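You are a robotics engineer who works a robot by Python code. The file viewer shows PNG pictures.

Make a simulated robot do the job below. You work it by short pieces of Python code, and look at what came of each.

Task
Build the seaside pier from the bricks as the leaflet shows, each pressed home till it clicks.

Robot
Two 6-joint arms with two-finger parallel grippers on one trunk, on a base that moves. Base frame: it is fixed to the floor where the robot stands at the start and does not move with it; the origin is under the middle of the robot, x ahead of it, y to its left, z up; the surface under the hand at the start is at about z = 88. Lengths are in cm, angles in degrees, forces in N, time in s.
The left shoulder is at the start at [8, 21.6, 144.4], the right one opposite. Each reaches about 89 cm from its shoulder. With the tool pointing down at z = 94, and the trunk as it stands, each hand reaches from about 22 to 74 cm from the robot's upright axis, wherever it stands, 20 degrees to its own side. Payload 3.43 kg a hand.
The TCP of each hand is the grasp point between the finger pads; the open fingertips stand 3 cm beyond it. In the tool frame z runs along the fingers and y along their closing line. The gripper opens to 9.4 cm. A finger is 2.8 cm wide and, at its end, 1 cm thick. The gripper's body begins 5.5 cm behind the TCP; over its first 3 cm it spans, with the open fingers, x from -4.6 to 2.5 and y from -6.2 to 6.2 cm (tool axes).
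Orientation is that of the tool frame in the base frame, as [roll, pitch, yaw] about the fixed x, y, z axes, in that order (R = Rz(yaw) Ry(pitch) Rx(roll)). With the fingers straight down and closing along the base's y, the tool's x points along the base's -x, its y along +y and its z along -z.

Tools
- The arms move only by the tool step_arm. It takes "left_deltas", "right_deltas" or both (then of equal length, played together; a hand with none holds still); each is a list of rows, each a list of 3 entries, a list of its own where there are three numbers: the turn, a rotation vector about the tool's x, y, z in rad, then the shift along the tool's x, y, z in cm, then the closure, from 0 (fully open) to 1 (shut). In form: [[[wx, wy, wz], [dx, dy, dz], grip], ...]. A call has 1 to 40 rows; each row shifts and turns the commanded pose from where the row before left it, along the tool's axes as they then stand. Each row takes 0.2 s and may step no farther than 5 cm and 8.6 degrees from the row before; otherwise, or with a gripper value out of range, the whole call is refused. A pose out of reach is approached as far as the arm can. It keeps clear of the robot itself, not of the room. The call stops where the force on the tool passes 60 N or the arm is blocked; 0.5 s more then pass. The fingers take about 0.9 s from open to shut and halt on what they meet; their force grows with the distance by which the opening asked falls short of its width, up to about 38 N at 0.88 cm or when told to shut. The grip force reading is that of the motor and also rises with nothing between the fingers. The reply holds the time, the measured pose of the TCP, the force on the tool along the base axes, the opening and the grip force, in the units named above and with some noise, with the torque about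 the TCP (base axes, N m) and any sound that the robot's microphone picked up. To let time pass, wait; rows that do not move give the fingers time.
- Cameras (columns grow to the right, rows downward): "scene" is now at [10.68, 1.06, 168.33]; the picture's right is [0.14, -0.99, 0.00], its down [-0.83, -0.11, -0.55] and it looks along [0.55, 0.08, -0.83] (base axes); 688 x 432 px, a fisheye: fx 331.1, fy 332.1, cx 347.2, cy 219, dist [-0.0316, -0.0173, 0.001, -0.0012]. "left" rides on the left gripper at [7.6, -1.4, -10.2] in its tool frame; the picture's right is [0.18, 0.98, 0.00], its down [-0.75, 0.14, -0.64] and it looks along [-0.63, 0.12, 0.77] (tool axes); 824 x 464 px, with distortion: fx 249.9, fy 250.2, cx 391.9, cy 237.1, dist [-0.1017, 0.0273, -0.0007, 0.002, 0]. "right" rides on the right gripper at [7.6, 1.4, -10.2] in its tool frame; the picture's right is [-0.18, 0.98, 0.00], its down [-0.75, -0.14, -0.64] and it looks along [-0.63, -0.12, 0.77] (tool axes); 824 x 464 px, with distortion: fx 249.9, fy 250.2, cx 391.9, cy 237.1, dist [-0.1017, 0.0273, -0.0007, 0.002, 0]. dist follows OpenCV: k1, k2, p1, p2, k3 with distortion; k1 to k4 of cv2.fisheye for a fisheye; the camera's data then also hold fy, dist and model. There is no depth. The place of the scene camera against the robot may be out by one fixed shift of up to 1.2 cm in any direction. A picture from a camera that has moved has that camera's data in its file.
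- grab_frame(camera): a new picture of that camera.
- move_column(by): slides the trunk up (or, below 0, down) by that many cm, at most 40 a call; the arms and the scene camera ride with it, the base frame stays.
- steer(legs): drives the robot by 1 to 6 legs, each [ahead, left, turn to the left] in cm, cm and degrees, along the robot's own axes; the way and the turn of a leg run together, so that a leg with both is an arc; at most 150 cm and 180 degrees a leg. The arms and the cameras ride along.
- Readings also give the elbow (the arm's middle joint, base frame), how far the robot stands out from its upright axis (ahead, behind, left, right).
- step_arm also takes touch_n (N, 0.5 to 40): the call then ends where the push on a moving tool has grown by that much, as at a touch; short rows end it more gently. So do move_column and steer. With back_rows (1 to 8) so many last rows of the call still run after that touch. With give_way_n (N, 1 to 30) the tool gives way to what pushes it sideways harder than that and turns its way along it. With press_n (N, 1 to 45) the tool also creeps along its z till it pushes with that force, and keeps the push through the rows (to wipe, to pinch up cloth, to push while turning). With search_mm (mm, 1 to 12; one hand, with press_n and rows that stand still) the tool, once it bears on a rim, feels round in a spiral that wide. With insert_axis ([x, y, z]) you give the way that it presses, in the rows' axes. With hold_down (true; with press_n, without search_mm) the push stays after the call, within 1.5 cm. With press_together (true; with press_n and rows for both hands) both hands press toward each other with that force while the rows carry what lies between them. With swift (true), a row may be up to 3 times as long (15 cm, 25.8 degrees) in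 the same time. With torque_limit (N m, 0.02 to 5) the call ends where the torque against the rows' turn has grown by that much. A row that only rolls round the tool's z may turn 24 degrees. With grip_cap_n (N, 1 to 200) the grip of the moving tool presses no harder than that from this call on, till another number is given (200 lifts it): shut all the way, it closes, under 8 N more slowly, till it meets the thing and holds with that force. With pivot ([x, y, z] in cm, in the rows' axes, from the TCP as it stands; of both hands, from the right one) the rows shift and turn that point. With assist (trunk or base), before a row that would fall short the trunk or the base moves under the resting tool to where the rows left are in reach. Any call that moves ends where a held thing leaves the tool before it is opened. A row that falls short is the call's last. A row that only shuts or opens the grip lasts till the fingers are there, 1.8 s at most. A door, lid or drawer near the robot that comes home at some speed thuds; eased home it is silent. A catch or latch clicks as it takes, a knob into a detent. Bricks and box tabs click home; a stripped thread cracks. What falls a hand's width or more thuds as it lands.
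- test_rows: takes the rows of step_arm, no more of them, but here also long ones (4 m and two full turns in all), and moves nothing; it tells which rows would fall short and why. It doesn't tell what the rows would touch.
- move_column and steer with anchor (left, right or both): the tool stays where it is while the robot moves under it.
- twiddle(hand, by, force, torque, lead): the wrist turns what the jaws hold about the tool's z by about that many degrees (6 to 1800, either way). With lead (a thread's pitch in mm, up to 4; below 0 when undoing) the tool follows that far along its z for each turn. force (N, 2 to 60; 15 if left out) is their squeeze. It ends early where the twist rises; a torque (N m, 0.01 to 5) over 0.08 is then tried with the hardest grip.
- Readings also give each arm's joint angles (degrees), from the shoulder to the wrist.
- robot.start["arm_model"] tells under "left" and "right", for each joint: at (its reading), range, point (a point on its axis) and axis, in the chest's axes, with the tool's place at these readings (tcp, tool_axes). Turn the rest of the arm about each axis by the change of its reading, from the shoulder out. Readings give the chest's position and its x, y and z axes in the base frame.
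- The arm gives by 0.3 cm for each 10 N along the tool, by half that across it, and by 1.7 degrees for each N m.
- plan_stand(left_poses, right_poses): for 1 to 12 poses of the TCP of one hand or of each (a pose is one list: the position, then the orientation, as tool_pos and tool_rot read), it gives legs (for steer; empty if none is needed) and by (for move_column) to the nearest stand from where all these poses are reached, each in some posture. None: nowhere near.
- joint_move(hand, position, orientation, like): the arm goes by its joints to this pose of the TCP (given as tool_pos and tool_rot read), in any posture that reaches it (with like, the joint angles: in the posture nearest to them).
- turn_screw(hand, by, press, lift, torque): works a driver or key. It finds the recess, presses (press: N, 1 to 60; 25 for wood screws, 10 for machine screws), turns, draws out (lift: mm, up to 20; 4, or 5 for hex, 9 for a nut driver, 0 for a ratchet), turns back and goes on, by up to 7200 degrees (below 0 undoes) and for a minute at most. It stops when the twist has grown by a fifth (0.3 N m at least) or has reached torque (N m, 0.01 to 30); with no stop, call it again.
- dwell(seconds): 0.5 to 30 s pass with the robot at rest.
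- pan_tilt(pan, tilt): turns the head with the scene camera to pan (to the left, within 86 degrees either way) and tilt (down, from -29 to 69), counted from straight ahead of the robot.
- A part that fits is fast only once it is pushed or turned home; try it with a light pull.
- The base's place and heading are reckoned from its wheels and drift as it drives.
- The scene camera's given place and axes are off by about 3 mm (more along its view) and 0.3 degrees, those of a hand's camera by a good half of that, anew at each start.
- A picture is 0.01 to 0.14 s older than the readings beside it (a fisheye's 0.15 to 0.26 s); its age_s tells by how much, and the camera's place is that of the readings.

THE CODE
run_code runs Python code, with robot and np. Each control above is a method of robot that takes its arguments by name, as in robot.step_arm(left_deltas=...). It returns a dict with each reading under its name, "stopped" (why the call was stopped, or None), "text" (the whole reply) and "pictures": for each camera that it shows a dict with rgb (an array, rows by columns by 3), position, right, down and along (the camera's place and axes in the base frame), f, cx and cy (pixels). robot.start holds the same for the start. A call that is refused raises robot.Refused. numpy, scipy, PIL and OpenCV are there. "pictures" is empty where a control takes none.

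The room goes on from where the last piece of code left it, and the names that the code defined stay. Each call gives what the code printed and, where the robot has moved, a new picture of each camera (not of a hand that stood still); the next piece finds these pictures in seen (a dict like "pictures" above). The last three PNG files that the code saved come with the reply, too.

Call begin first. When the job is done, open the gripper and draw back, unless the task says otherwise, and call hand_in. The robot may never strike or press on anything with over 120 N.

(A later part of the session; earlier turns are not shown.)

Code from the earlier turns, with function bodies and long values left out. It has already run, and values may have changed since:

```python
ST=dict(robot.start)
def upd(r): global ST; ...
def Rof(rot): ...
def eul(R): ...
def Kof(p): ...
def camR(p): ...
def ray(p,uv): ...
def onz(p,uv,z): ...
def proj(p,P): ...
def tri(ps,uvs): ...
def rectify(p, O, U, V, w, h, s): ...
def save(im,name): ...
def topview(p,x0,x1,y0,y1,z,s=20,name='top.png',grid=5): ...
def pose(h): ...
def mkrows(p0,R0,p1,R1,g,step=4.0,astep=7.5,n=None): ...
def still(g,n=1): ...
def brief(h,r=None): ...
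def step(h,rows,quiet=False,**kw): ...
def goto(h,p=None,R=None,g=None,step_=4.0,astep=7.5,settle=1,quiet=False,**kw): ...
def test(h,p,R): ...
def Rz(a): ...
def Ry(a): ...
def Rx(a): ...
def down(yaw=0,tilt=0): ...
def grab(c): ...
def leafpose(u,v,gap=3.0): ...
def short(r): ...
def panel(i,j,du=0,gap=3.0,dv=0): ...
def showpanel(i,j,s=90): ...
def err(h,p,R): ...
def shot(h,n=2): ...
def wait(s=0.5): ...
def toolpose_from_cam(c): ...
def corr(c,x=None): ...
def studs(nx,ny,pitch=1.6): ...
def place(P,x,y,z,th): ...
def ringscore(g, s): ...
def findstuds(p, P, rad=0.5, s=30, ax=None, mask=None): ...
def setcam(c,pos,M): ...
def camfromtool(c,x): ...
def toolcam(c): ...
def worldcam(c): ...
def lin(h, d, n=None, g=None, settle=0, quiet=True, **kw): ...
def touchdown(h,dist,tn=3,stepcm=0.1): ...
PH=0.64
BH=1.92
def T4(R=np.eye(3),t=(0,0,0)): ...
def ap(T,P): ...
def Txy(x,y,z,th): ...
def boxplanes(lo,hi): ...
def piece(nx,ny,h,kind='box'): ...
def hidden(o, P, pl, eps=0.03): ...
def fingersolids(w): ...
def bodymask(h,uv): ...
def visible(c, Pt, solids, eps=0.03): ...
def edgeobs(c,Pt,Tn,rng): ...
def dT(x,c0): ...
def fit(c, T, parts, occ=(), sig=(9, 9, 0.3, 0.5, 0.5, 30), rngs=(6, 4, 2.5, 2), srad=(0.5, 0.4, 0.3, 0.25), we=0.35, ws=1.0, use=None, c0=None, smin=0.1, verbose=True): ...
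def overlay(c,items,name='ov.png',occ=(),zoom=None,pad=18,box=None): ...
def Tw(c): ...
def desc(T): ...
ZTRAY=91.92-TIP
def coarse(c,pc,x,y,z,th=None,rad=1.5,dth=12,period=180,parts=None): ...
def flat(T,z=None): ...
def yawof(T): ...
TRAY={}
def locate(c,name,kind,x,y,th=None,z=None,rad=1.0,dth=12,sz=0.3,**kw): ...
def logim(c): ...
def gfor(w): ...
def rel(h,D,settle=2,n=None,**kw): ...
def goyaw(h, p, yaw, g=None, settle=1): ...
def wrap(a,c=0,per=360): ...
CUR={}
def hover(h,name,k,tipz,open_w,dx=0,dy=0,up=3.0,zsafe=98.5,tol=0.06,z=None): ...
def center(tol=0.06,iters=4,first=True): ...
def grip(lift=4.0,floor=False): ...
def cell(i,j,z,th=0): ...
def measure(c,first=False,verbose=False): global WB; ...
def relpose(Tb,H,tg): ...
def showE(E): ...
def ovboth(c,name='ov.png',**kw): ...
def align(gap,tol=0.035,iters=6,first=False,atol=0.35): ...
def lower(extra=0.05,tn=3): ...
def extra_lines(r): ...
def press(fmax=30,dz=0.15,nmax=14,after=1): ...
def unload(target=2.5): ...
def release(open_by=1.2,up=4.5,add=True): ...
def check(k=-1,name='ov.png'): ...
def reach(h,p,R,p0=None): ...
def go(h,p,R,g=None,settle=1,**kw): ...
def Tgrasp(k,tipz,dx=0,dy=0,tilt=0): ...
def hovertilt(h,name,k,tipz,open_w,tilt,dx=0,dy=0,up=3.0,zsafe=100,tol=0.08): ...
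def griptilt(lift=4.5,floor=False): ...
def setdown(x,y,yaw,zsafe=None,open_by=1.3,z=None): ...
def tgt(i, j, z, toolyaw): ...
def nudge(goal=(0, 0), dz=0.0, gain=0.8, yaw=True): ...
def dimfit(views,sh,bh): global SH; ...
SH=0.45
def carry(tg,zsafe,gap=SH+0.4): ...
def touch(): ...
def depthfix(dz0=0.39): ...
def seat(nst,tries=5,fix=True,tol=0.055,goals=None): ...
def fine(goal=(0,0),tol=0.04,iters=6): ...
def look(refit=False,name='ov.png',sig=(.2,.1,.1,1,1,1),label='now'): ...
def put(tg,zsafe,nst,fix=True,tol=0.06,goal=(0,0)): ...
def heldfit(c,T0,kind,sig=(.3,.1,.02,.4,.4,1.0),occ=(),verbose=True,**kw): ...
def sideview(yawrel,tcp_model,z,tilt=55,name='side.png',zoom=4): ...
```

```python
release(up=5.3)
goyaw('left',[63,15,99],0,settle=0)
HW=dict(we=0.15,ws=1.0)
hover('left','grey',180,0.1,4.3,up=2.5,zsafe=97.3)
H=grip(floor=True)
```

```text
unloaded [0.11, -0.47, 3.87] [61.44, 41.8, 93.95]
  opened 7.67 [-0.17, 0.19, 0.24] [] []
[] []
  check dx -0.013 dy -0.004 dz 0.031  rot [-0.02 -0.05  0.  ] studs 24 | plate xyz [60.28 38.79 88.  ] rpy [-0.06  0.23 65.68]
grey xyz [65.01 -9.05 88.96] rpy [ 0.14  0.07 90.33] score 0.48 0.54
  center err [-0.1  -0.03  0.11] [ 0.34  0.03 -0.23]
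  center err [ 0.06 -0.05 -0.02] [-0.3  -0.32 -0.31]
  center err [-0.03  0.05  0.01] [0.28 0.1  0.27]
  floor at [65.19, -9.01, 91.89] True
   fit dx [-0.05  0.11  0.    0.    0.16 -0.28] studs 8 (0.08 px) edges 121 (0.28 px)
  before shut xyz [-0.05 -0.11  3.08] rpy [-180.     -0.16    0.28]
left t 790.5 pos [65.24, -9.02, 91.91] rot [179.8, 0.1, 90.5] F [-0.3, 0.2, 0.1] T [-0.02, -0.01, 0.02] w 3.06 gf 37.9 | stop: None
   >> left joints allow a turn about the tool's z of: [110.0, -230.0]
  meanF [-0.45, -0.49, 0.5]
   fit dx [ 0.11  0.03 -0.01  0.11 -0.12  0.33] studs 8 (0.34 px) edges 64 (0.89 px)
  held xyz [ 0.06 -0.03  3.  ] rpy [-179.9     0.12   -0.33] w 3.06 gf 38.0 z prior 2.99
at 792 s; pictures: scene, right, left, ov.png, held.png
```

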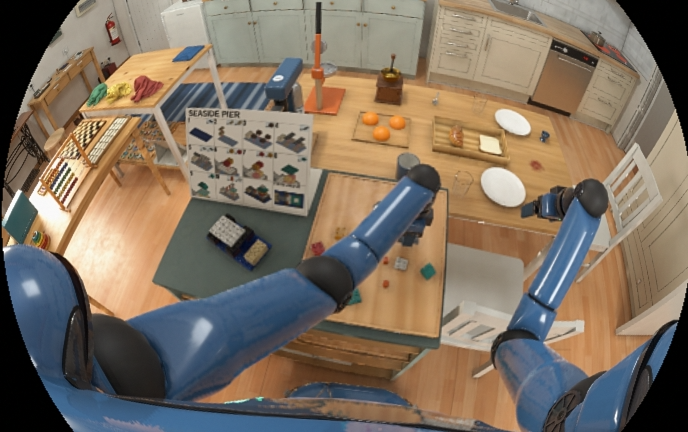

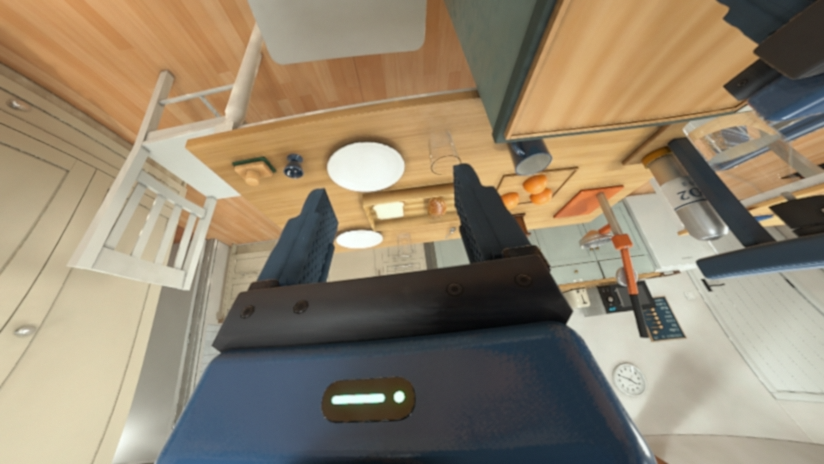

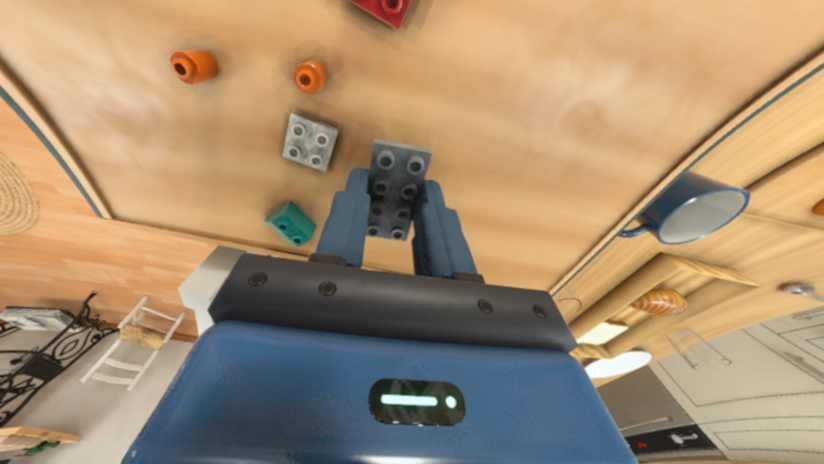

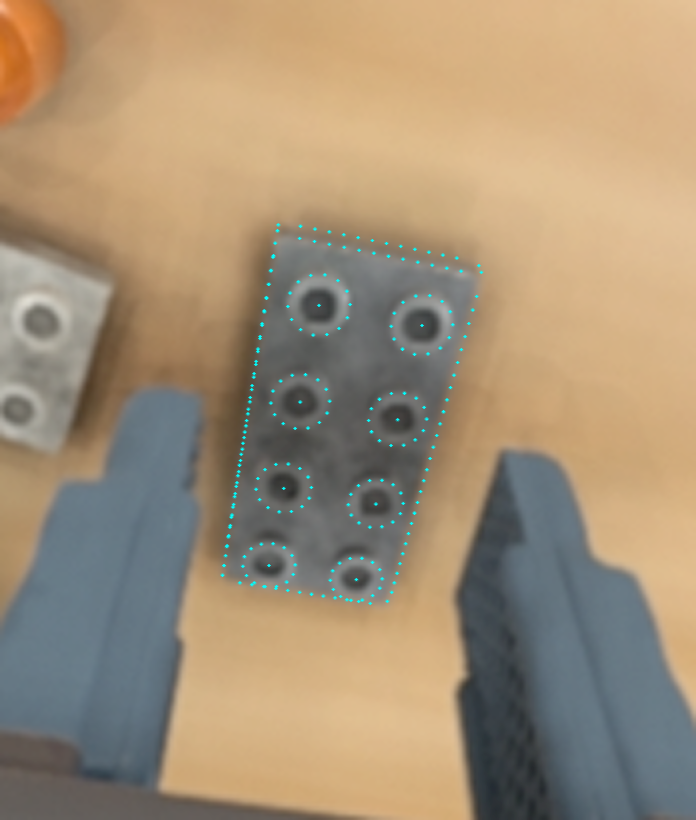

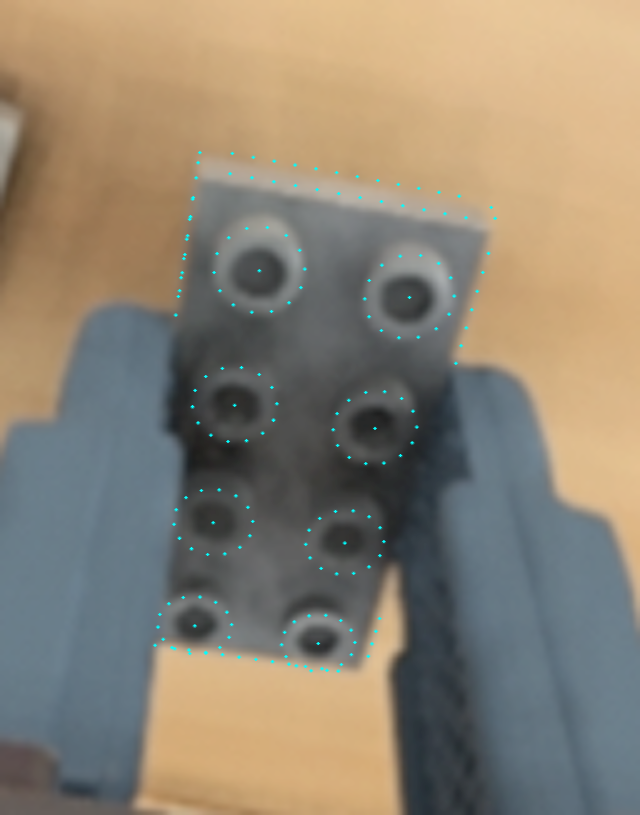

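```python
CUR['H']=heldfit(CUR['c'],CUR['H'],'p24',sig=(.3,.1,.12,.3,.3,1)); print(desc(CUR['H']))
goyaw('left',[63,10,98.5],-100,settle=0)
tg=tgt(2.5,2.5,2*PH+BH,180); gl=(tg[:3,:3].T@[-0.03,0,0])[:2]
carry(tg,99.3,gap=1.3); print(gl)
for k in range(6):
    if np.hypot(*(CUR['E'][:2,3]-gl))<0.03 and CUR['E'][2,3]<1.05: break
    nudge(gl,gain=0.7,dz=float(np.clip(0.9-CUR['E'][2,3],-0.2,0.1)))
E=touch(); ovboth(CUR['c'])
```

```text
fit dx [-0.04 -0.01 -0.07  0.05  0.12 -0.03] studs 8 (0.34 px) edges 62 (0.74 px)
xyz [ 0.02 -0.02  3.07] rpy [-179.84    0.     -0.31]
  held xyz [ 0.03 -0.03  3.07] rpy [-179.8     0.08   -0.4 ]
  plate xyz [60.06 38.93 87.92] rpy [-0.04  0.03 65.38] moved [-0.22  0.14] studs 25 0.13 edges 276 0.34
  align dx -0.030 dy -0.019 dz 1.312  rot [-0.01 -0.03 -0.01] | studs 21 0.14 edges 226 0.30
[-0.03  0.  ]
  nudge dx -0.015 dy -0.056 dz 1.090  rot [-0.09 -0.02  0.01] F [-0.12, 0.12, -0.1] [58.21, 34.4, 95.35]
  nudge dx -0.007 dy -0.073 dz 0.953  rot [-0.02  0.01 -0.02] F [0.24, 0.54, 0.47] [58.19, 34.49, 95.14]
  nudge dx 0.030 dy 0.043 dz 0.913  rot [-0.01 -0.07 -0.  ] F [-0.21, 0.21, -0.01] [58.12, 34.47, 95.15]
  nudge dx -0.044 dy -0.028 dz 0.877  rot [-0.02 -0.09  0.01] F [-0.05, -0.07, 0.11] [58.16, 34.35, 95.12]
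  nudge dx -0.044 dy -0.028 dz 0.879  rot [-0.03 -0.09  0.01] F [-0.08, -0.08, -0.18] [58.16, 34.35, 95.12]
  nudge dx -0.044 dy -0.028 dz 0.880  rot [-0.01 -0.09  0.  ] F [-0.29, -0.13, 0.13] [58.16, 34.35, 95.12]
  touch dx 0.053 dy 0.018 dz 0.377  rot [ 0.03 -0.07 -0.  ] | studs 20 0.10 F [0.01, -0.12, 0.88]
at 809 s; pictures: scene, left, ov.png
```

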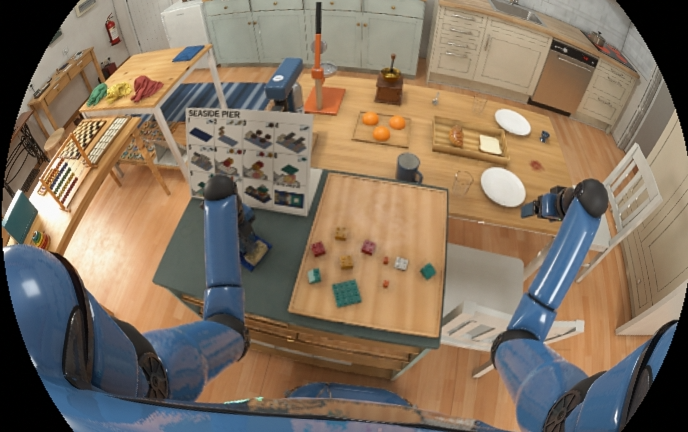

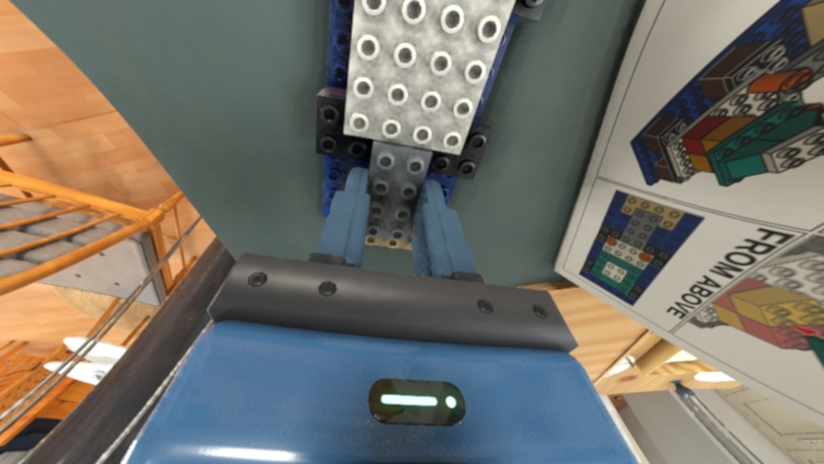

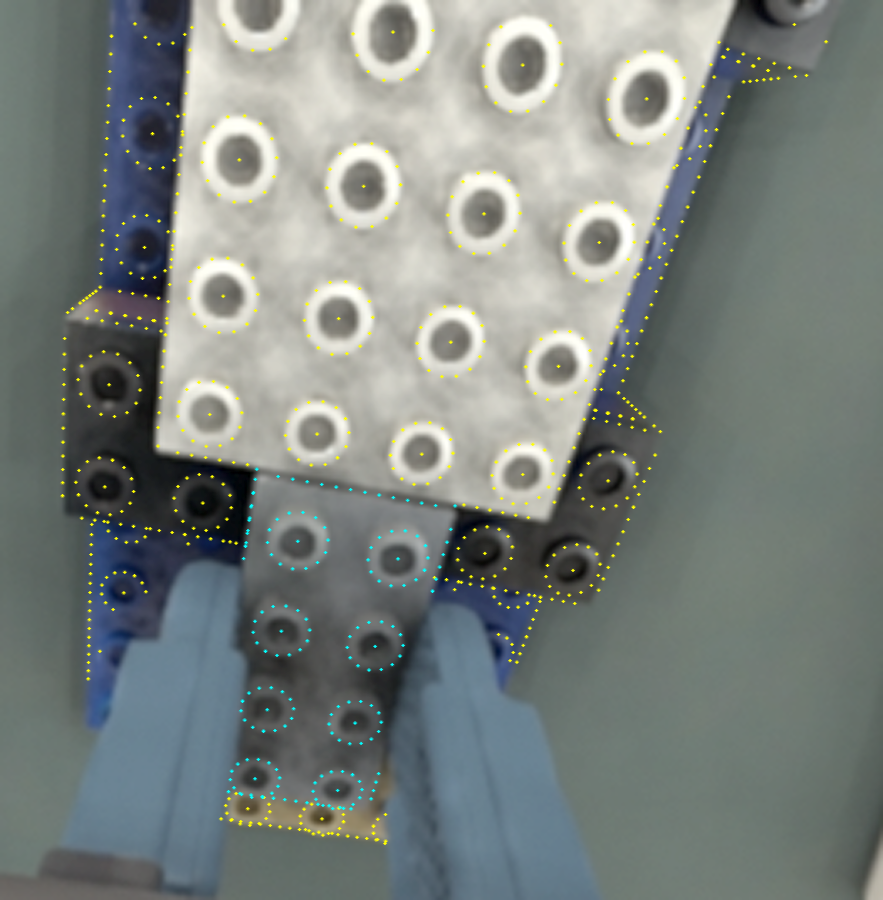

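```python
n=press(fmax=20,dz=0.18,nmax=12,after=2); E=look(name=None)
if n: release(up=5)
```

```text
z 94.66 F [-0.27, 0.23, 2.92] T [0.02, 0.02, -0.01] w 3.06 
   z 94.64 F [-0.62, 0.52, 6.59] T [0.03, 0.02, -0.02] w 3.06 
   z 94.61 F [-1.14, 0.3, 10.4] T [0.01, 0.03, -0.01] w 3.06 
   z 94.38 F [-1.73, 0.45, 10.28] T [0.02, 0.02, -0.03] w 3.06 
   z 94.33 F [-1.47, 0.28, 12.22] T [-0.01, 0.1, 0.0] w 3.06 ['heard: click']
   z 94.32 F [-1.54, 0.97, 15.2] T [0.0, 0.15, 0.0] w 3.06 
   z 94.32 F [-2.09, 0.44, 19.43] T [-0.12, 0.2, -0.04] w 3.06 
  now dx 0.054 dy 0.011 dz 0.031  rot [-0.09 -0.1   0.03] | studs 20 0.15 F [-2.09, 0.44, 19.43]
  unloaded [-0.75, -0.01, 2.78] [58.15, 34.33, 94.32]
  opened 4.48 [0.05, 0.35, -0.5] [] []
[] []
  check dx 0.055 dy 0.017 dz 0.090  rot [ 0.19 -0.58 -0.07] studs 8 | plate xyz [60.05 38.87 88.02] rpy [-0.16 -0.01 65.47]
at 820 s; pictures: scene, left, ov.png
```

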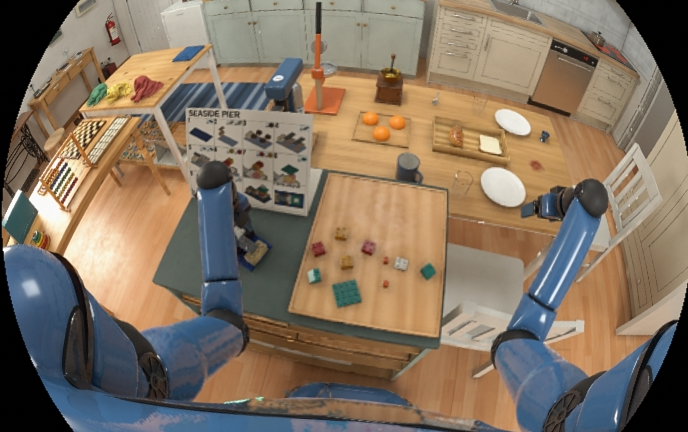

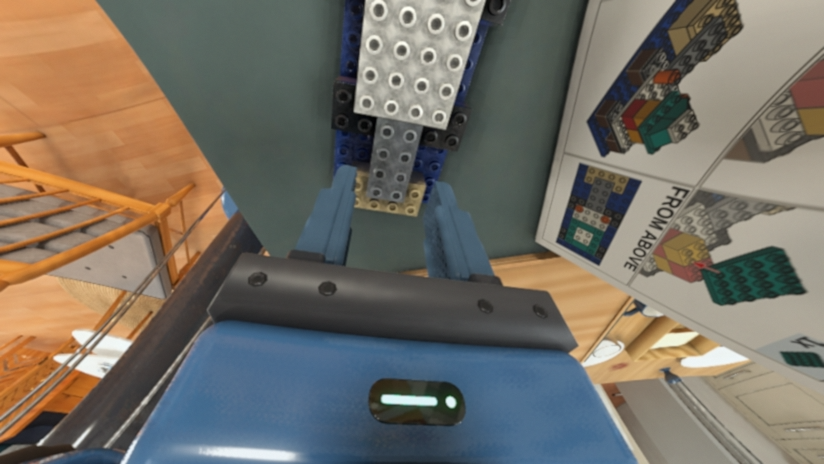

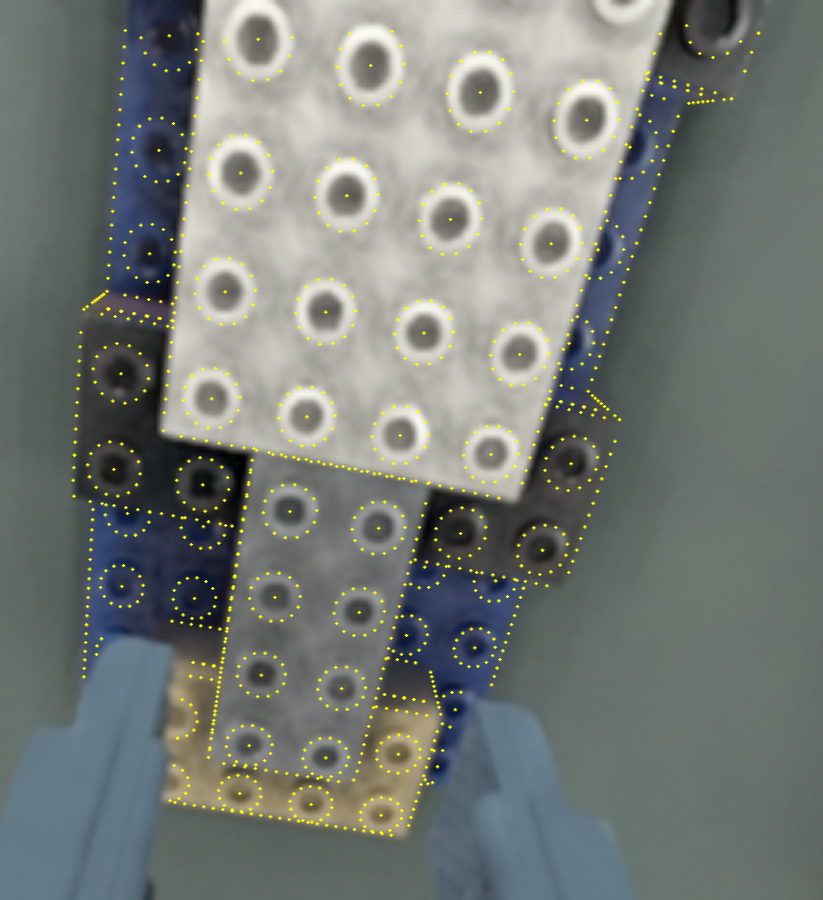

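```python
goyaw('left',[62,20,100],-50,settle=0)
r=upd(robot.move_column(by=5)); print(ST['trunk travel left (down, up)'],ST['left_tool_pos'])
HW=dict(we=0.4,ws=0.7)
hover('left','red2',0,0.8,4.4,zsafe=98)
H=grip()
```

```text
[-82.8, 1.2] [62.16, 19.8, 104.92]
red2 xyz [62.85  1.19 88.95] rpy [  0.03  -0.1  -15.08] score 0.34 0.37
  center err [ 0.13  0.09 -0.11] [0.17 0.2  0.08]
  center err [0.   0.03 0.05] [-0.01 -0.28  0.02]
   fit dx [ 0.05 -0.03 -0.06  0.07 -0.03 -0.42] studs 4 (0.45 px) edges 88 (0.45 px)
  before shut xyz [-0.05 -0.02  3.84] rpy [-179.93    0.03 -179.58]
left t 831.2 pos [62.82, 1.05, 92.89] rot [180.0, -0.3, 165.0] F [1.0, -0.4, -0.4] T [-0.03, 0.01, 0.01] w 3.07 gf 38.0 | stop: None
   >> left joints allow a turn about the tool's z of: [180.0, -160.0]
  meanF [-0.07, 0.18, -0.17]
   fit dx [ 0.05 -0.02 -0.    0.02 -0.1   0.52] studs 4 (0.65 px) edges 40 (0.26 px)
  held xyz [-0.11 -0.02  3.96] rpy [-179.98    0.1   179.48] w 3.07 gf 37.5 z prior 3.96
at 833 s; pictures: scene, right, left, ov.png, held.png
```

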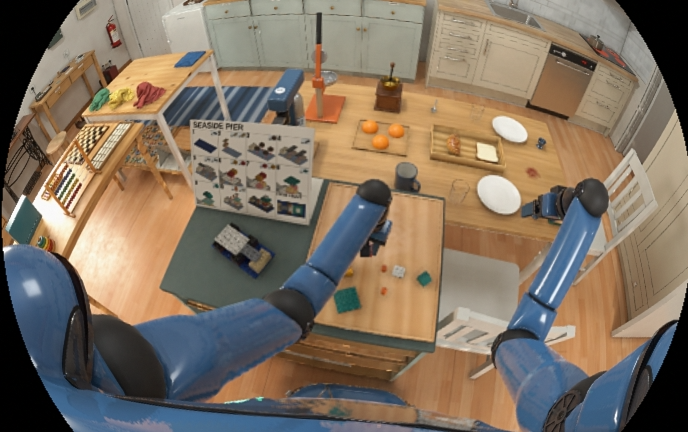

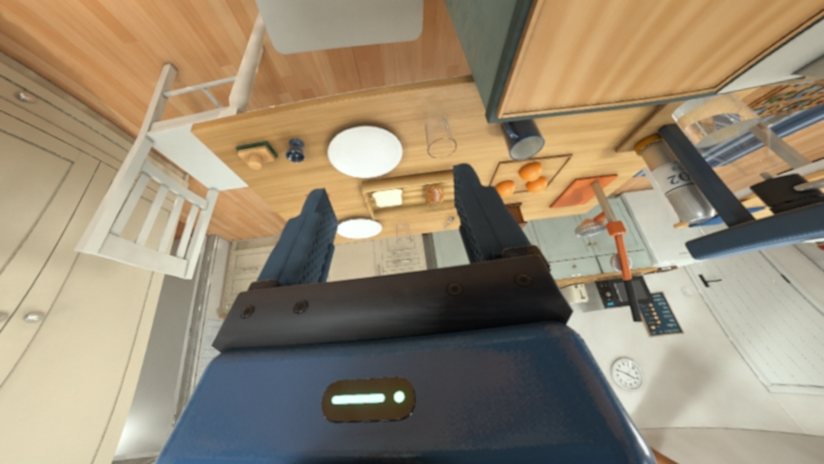

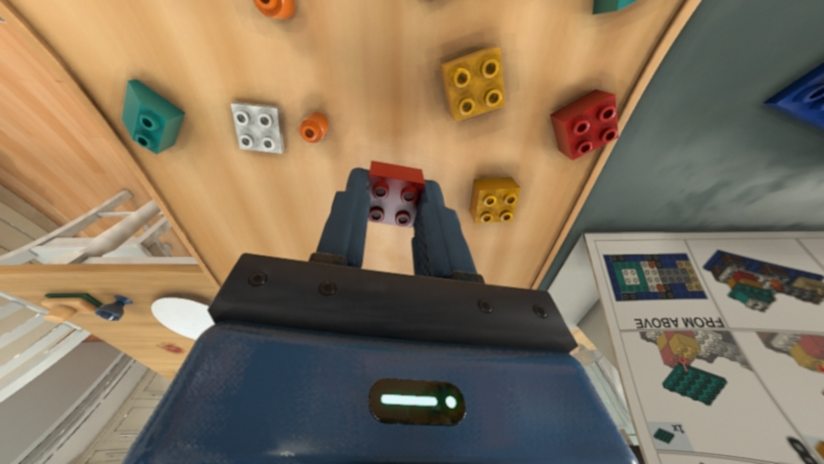

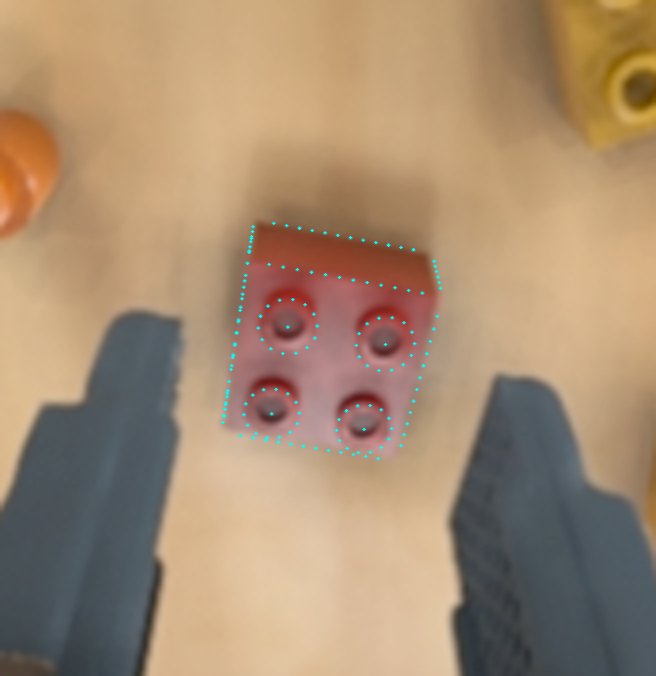

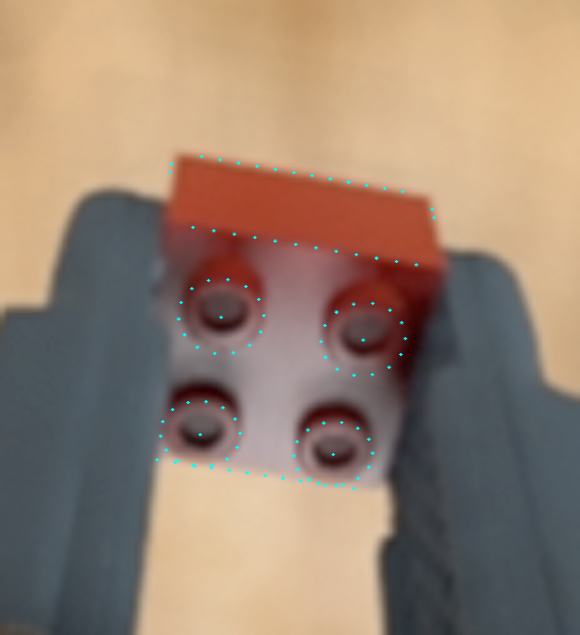

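```python
Z6=3*PH+BH
def put(tg,zsafe,nst,fix=True,tol=0.075,goal=(0,0),gap=SH+0.4):
    carry(tg,zsafe,gap=gap); fine(goal); E=touch()
    if fix: depthfix(0.41); E=CUR['E']
    if np.hypot(*E[:2,3])>tol: ovboth(CUR['c']); print('  NOT PRESSED'); return 0
    n=press(fmax=3.3*nst+7,dz=0.18,nmax=20); E=look(); return n
n=put(tgt(8.5,1.5,Z6,-90),100.5,4)
```

```text
held xyz [-0.1   0.01  3.96] rpy [-179.97    0.17  179.59]
  plate xyz [60.22 38.82 87.93] rpy [ 0.16 -0.12 65.48] moved [ 0.17 -0.05] studs 50 0.14 edges 880 0.32
  align dx 0.019 dy -0.041 dz 0.858  rot [-0.09  0.08 -0.19] | studs 45 0.22 edges 857 0.39
  nudge dx 0.047 dy -0.030 dz 0.720  rot [-0.11  0.1  -0.2 ] F [-0.19, 0.03, 0.01] [63.6, 42.46, 96.41]
  nudge dx 0.042 dy -0.032 dz 0.715  rot [-0.11  0.09 -0.2 ] F [-0.25, -0.28, 0.16] [63.59, 42.46, 96.4]
  nudge dx 0.043 dy -0.030 dz 0.719  rot [-0.1   0.08 -0.2 ] F [-0.13, 0.13, -0.23] [63.59, 42.46, 96.4]
  nudge dx -0.079 dy 0.008 dz 0.683  rot [-0.08  0.03 -0.18] F [0.03, 0.14, -0.01] [63.45, 42.46, 96.43]
  nudge dx 0.051 dy 0.075 dz 0.632  rot [-0.15  0.07 -0.2 ] F [-0.09, 0.29, -0.38] [63.6, 42.6, 96.49]
  nudge dx -0.055 dy -0.047 dz 0.742  rot [-0.11  0.1  -0.18] F [0.27, 0.02, -0.09] [63.39, 42.57, 96.44]
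  touch dx 0.013 dy -0.037 dz 0.356  rot [-0.11  0.06 -0.19] | studs 45 0.21 F [-0.03, 0.06, 0.32]
  depth-fixed dx -0.014 dy -0.040 dz 0.410  rot [-0.11  0.06 -0.19]
   z 96.14 F [0.71, 0.09, 1.91] T [0.0, -0.02, 0.06] w 3.07 
   z 96.11 F [-0.51, 0.13, 4.04] T [-0.03, -0.01, 0.03] w 3.07 
   z 96.10 F [0.55, 0.71, 7.84] T [-0.01, -0.02, 0.04] w 3.07 
   z 95.82 F [-0.85, 0.04, 10.36] T [-0.02, 0.04, 0.02] w 3.07 
   z 95.81 F [-1.18, 0.13, 9.33] T [-0.02, 0.04, -0.01] w 3.07 ['heard: click']
   z 95.81 F [-1.77, 0.56, 12.27] T [0.02, 0.12, 0.01] w 3.07 
  now dx 0.037 dy 0.007 dz 0.012  rot [ 0.02  0.02 -0.09] | studs 45 0.22 F [-1.77, 0.56, 12.27]
at 853 s; pictures: scene, left, ov.png
```

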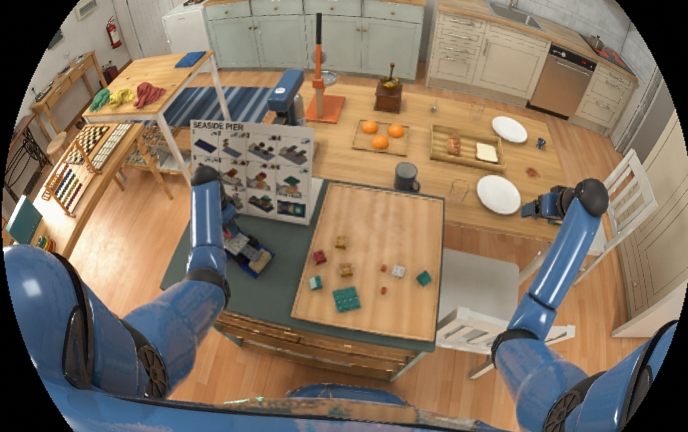

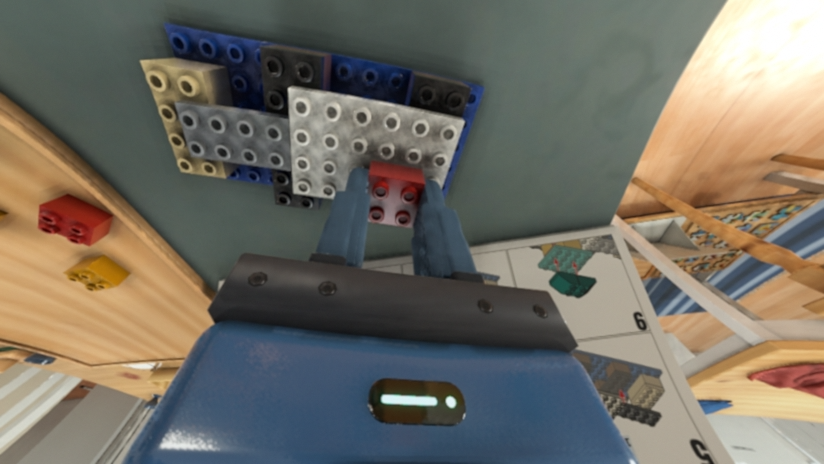

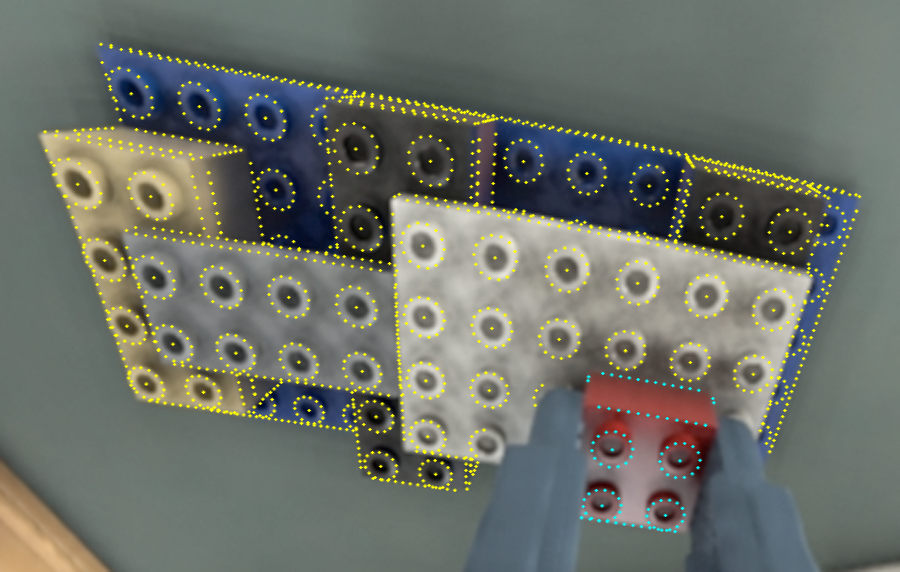

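```python
release(up=5)
goyaw('left',[64,20,100.5],0,settle=0)
hover('left','yellow1',0,0.8,4.4,zsafe=98)
H=grip()
```

```text
unloaded [-0.47, -0.13, 3.73] [63.6, 42.37, 95.81]
  opened 4.44 [0.08, -0.2, 0.09] [] []
[] []
  check dx 0.018 dy -0.017 dz 0.031  rot [-0.48 -0.52 -0.13] studs 4 | plate xyz [60.   38.86 87.96] rpy [ 0.24 -0.21 65.39]
yellow1 xyz [66.17  9.06 88.88] rpy [-0.03 -0.07  0.89] score 0.39 0.39
  center err [-0.04 -0.    0.12] [-0.07 -0.07 -0.59]
  center err [ 0.01  0.01 -0.04] [-0.08 -0.17 -0.02]
   fit dx [-0.03  0.06 -0.01 -0.01 -0.19 -0.09] studs 4 (0.31 px) edges 84 (0.24 px)
  before shut xyz [0.02 0.06 3.79] rpy [ 179.99    0.19 -179.91]
left t 868.8 pos [66.36, 8.96, 92.55] rot [-179.9, -0.2, -179.2] F [0.5, 0.1, -0.6] T [-0.02, 0.04, -0.01] w 3.06 gf 38.1 | stop: None
   >> left joints allow a turn about the tool's z of: [180.0, -150.0]
  meanF [-0.33, 0.02, -0.26]
   fit dx [-0.04 -0.   -0.01 -0.02 -0.2   0.23] studs 4 (0.52 px) edges 44 (0.24 px)
  held xyz [ 0.05 -0.    3.63] rpy [179.98   0.2  179.77] w 3.06 gf 37.9 z prior 3.62
at 871 s; pictures: scene, left, ov.png, held.png
```

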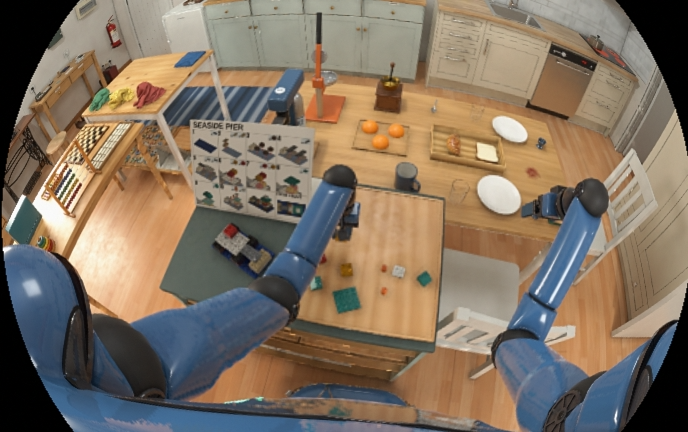

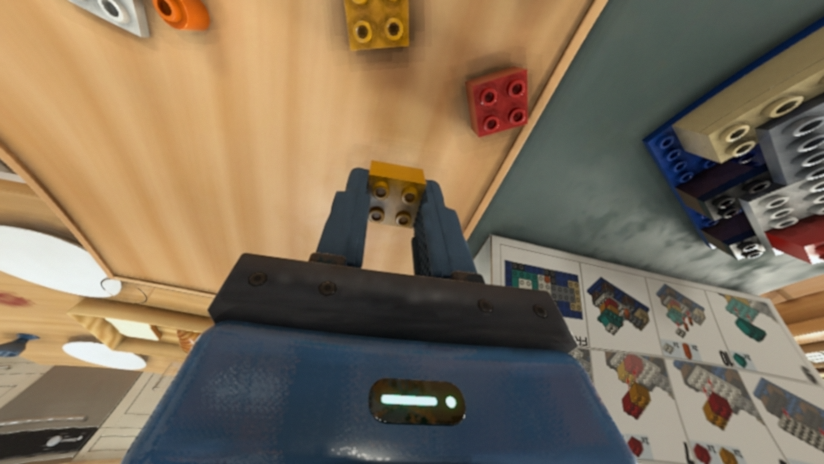

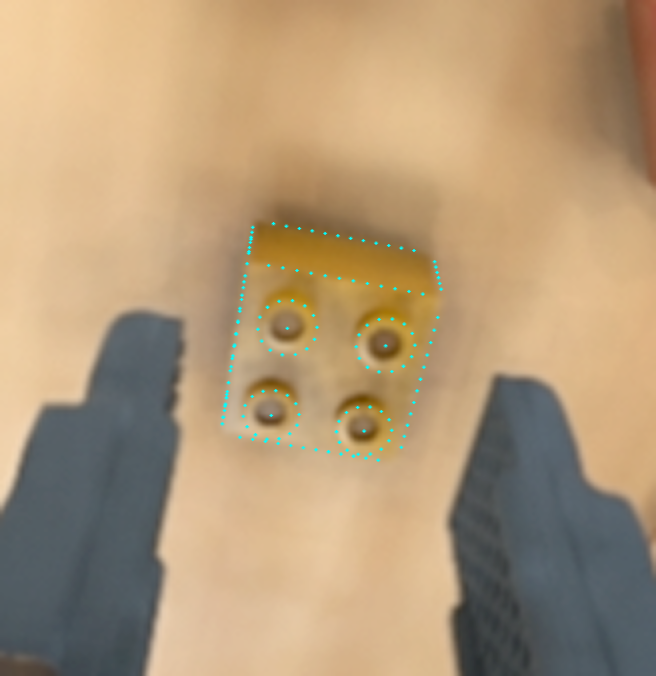

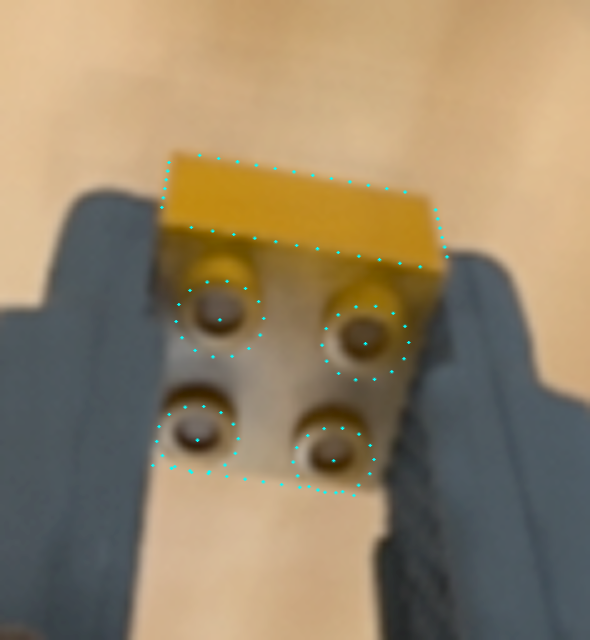

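```python
def putbeside(tg,zsafe,nst,away,tol=0.075):
    off=T4(t=np.array([*away,0])*0.3)
    carry(off@tg,zsafe); CUR['tg']=tg; look(name=None)
    gl=(tg[:3,:3].T@(np.array([*away,0])*0.015))[:2]
    fine(gl,tol=0.045); E=touch(); depthfix(0.41); E=CUR['E']
    if np.hypot(*E[:2,3])>tol: ovboth(CUR['c']); print('  NOT PRESSED'); return 0
    n=press(fmax=3.3*nst+7,dz=0.18,nmax=20); E=look(); return n
H=CUR['H'].copy(); H[2,3]=3.76; CUR['H']=heldfit(CUR['c'],H,'b22'); print(desc(CUR['H']))
n=putbeside(tgt(8.5,3.5,Z6,-90),101.5,4,(0,1))
```

```text
fit dx [ 0.07  0.01 -0.   -0.03 -0.1   0.16] studs 4 (0.47 px) edges 40 (0.16 px)
xyz [-0.01  0.    3.76] rpy [179.94   0.31 179.61]
  held xyz [-0.01  0.    3.76] rpy [179.96   0.31 179.78]
  plate xyz [60.03 38.78 87.94] rpy [ 0.04 -0.18 65.5 ] moved [ 0.04 -0.08] studs 39 0.14 edges 784 0.34
  align dx 0.075 dy 0.061 dz 0.812  rot [-0.17 -0.14 -0.03] | studs 35 0.17 edges 807 0.43
  align dx 0.002 dy 0.016 dz 0.886  rot [-0.14 -0.19 -0.  ] | studs 35 0.13 edges 800 0.39
  now dx -0.297 dy 0.016 dz 0.885  rot [-0.15 -0.19 -0.01] | studs 35 0.13 F [0.33, -0.01, -0.3]
  nudge dx -0.130 dy -0.004 dz 0.723  rot [-0.19 -0.17 -0.04] F [0.11, -0.12, 0.12] [60.48, 43.77, 96.34]
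  nudge dx -0.089 dy 0.025 dz 0.682  rot [-0.11 -0.17 -0.  ] F [0.02, -0.08, -0.1] [60.52, 43.77, 96.3]
  nudge dx -0.013 dy -0.050 dz 0.632  rot [-0.17 -0.16 -0.02] F [0.13, -0.3, -0.12] [60.63, 43.71, 96.12]
  nudge dx 0.002 dy -0.037 dz 0.806  rot [-0.13 -0.14 -0.  ] F [0.06, -0.08, -0.16] [60.59, 43.73, 96.43]
  touch dx 0.007 dy 0.011 dz 0.354  rot [-0.12 -0.14 -0.02] | studs 35 0.16 F [0.01, 0.09, 1.02]
  depth-fixed dx -0.021 dy 0.008 dz 0.410  rot [-0.12 -0.14 -0.02]
   z 95.82 F [0.0, 0.05, 2.73] T [0.01, 0.0, 0.03] w 3.06 
   z 95.82 F [0.6, 0.65, 4.99] T [0.0, 0.0, 0.0] w 3.06 
   z 95.80 F [-0.88, -0.16, 7.8] T [-0.01, 0.08, -0.01] w 3.06 
   z 95.78 F [-0.47, 0.12, 10.06] T [0.0, 0.05, 0.02] w 3.06 
   z 95.60 F [-2.39, 0.01, 9.51] T [-0.1, 0.06, 0.01] w 3.06 ['heard: click']
   z 95.60 F [-0.49, 0.19, 11.87] T [-0.08, 0.06, 0.0] w 3.06 
  now dx 0.050 dy 0.011 dz -0.010  rot [ 0.06 -0.25 -0.08] | studs 35 0.17 F [-0.49, 0.19, 11.87]
at 890 s; pictures: scene, left, ov.png
```

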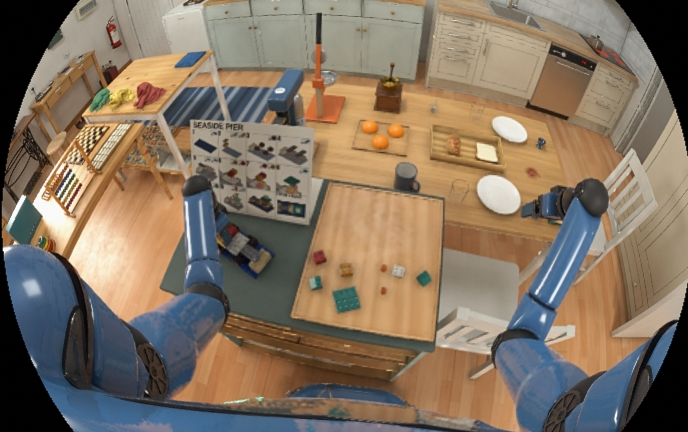

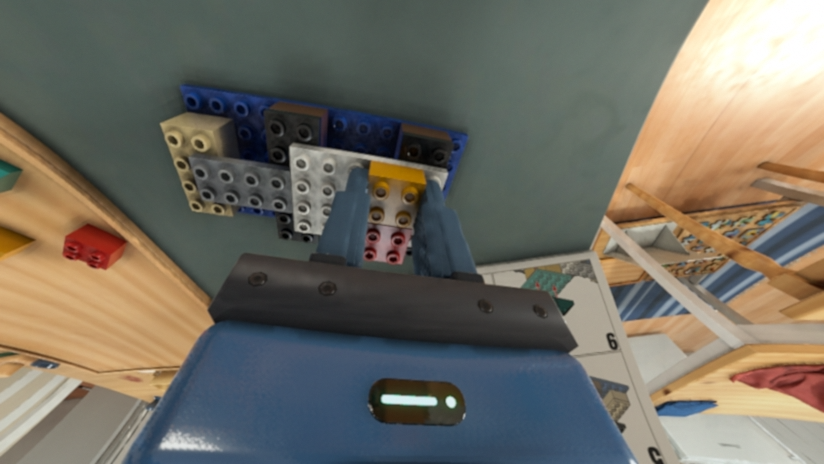

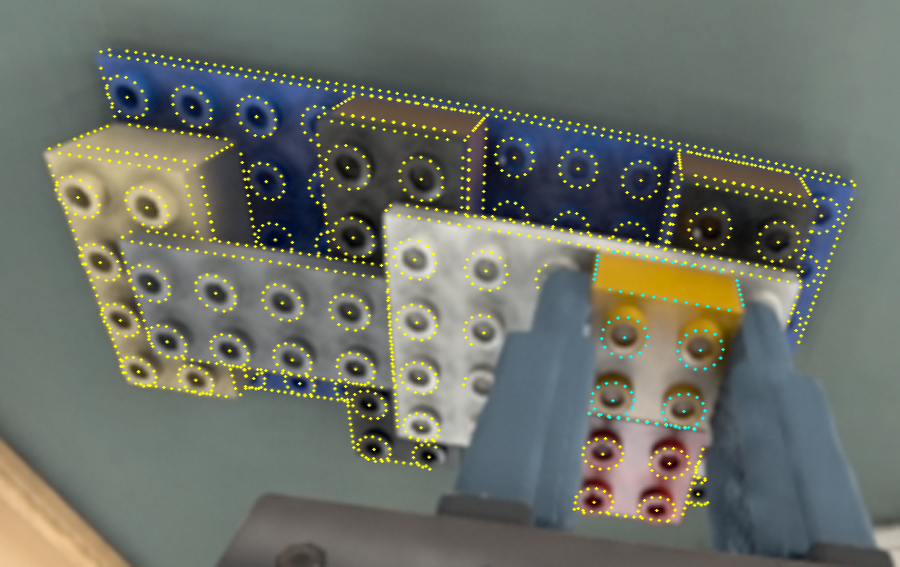

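```python
release(up=5)
goyaw('left',[60,20,101],0,settle=0)
hover('left','yellow2',0,0.8,4.4,zsafe=98)
def grip2(**kw):
    H=grip(**kw); kind=CUR['kind']
    H=H.copy(); H[2,3]=0.3*H[2,3]+0.7*(CUR['G'][2,3]); CUR['H']=heldfit(CUR['c'],H,kind); print('  used',desc(CUR['H'])); return CUR['H']
H=grip2()
```

```text
unloaded [1.19, 0.08, 2.45] [60.56, 43.61, 95.6]
  opened 4.47 [-0.08, 0.25, 0.22] [] []
[] []
  check dx 0.021 dy -0.023 dz -0.041  rot [-0.57  0.03 -0.24] studs 4 | plate xyz [60.05 38.81 88.04] rpy [ 0.12 -0.16 65.75]
yellow2 xyz [57.67  6.42 88.91] rpy [-0.02 -0.03 15.36] score 0.44 0.40
  center err [ 0.17 -0.13  0.05] [ 0.12 -0.03  0.14]
  center err [-0.04  0.03 -0.  ] [-0.29 -0.06 -0.6 ]
  center err [ 0.12 -0.02  0.02] [ 0.28 -0.06  0.25]
  center err [-0.09  0.04  0.02] [-0.2  -0.1   0.27]
   fit dx [-0.07 -0.07 -0.05 -0.22 -0.16 -0.22] studs 4 (0.22 px) edges 90 (0.56 px)
  before shut xyz [ 0.07 -0.08  3.83] rpy [ 179.78    0.16 -179.78]
left t 909.6 pos [57.55, 6.36, 92.7] rot [-179.8, -0.2, -164.4] F [0.3, -0.2, 0.0] T [-0.02, 0.01, 0.03] w 3.03 gf 37.1 | stop: None
   >> left joints allow a turn about the tool's z of: [200.0, -130.0]
  meanF [0.28, 0.08, 0.06]
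   fit dx [ 0.03 -0.01 -0.01 -0.03 -0.1   0.22] studs 4 (0.67 px) edges 47 (0.34 px)
  held xyz [ 0.03 -0.01  3.76] rpy [179.97   0.1  179.78] w 3.03 gf 37.9 z prior 3.75
   fit dx [ 0.01  0.   -0.01 -0.02 -0.08  0.08] studs 4 (0.60 px) edges 47 (0.32 px)
  used xyz [ 0.02 -0.01  3.78] rpy [179.94   0.18 179.7 ]
at 911 s; pictures: scene, left, ov.png, held.png
```

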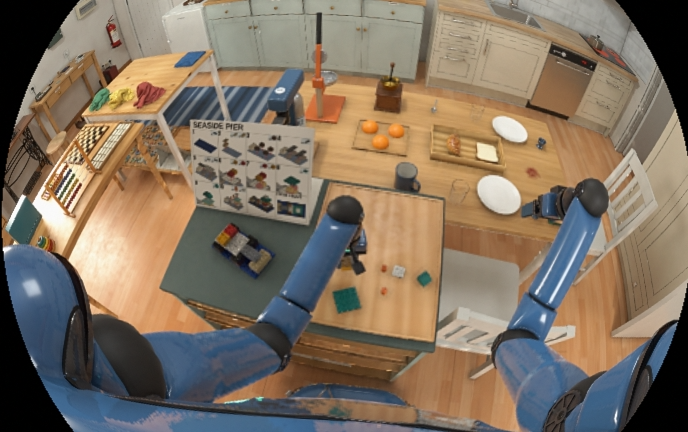

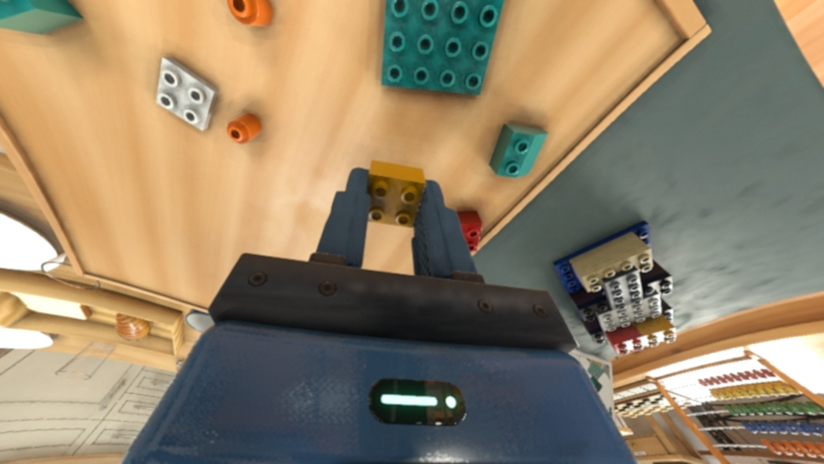

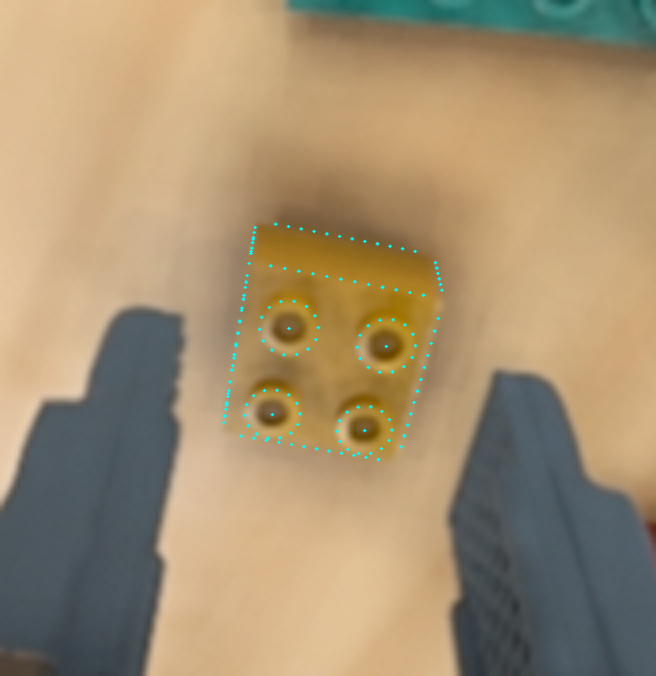

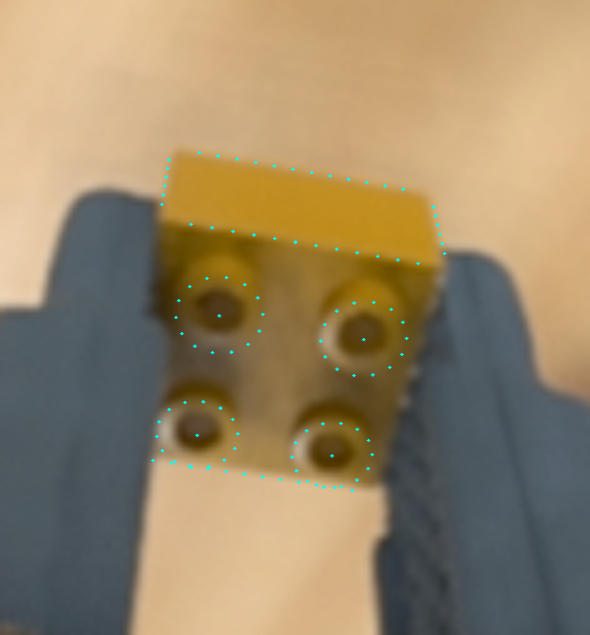

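```python
n=put(tgt(8.5,1.5,Z6+BH,-90),101.8,4)
```

```text
held xyz [ 0.02 -0.01  3.78] rpy [179.93   0.17 179.44]
  plate xyz [60.07 38.68 88.04] rpy [ 0.1  -0.3  65.62] moved [ 0.02 -0.12] studs 51 0.23 edges 1031 0.35
  align dx -0.065 dy 0.004 dz 0.779  rot [-0.35 -0.12  0.13] | studs 45 0.22 edges 955 0.36
  align dx 0.004 dy 0.025 dz 0.918  rot [0.07 0.23 0.13] | studs 46 0.27 edges 970 0.37
  touch dx 0.041 dy -0.007 dz 0.321  rot [0.06 0.17 0.1 ] | studs 45 0.26 F [-0.25, 0.29, 0.62]
  depth-fixed dx -0.003 dy -0.011 dz 0.410  rot [0.06 0.17 0.1 ]
   z 97.94 F [-0.55, 0.36, 2.48] T [-0.02, 0.03, -0.01] w 3.03 
   z 97.92 F [-1.11, 0.59, 5.86] T [0.01, 0.04, -0.03] w 3.03 
   z 97.89 F [-1.39, 0.58, 9.31] T [0.0, 0.07, -0.03] w 3.03 
   z 97.75 F [-2.06, 0.11, 9.77] T [0.0, 0.08, -0.05] w 3.03 
   z 97.50 F [-1.69, 0.23, 11.25] T [-0.01, 0.04, -0.03] w 3.03 ['heard: click']
   z 97.50 F [-2.23, 0.02, 13.44] T [-0.06, 0.07, -0.01] w 3.03 
  now dx 0.004 dy -0.014 dz 0.087  rot [0.18 0.07 0.09] | studs 45 0.26 F [-2.23, 0.02, 13.44]
at 928 s; pictures: scene, left, ov.png
```

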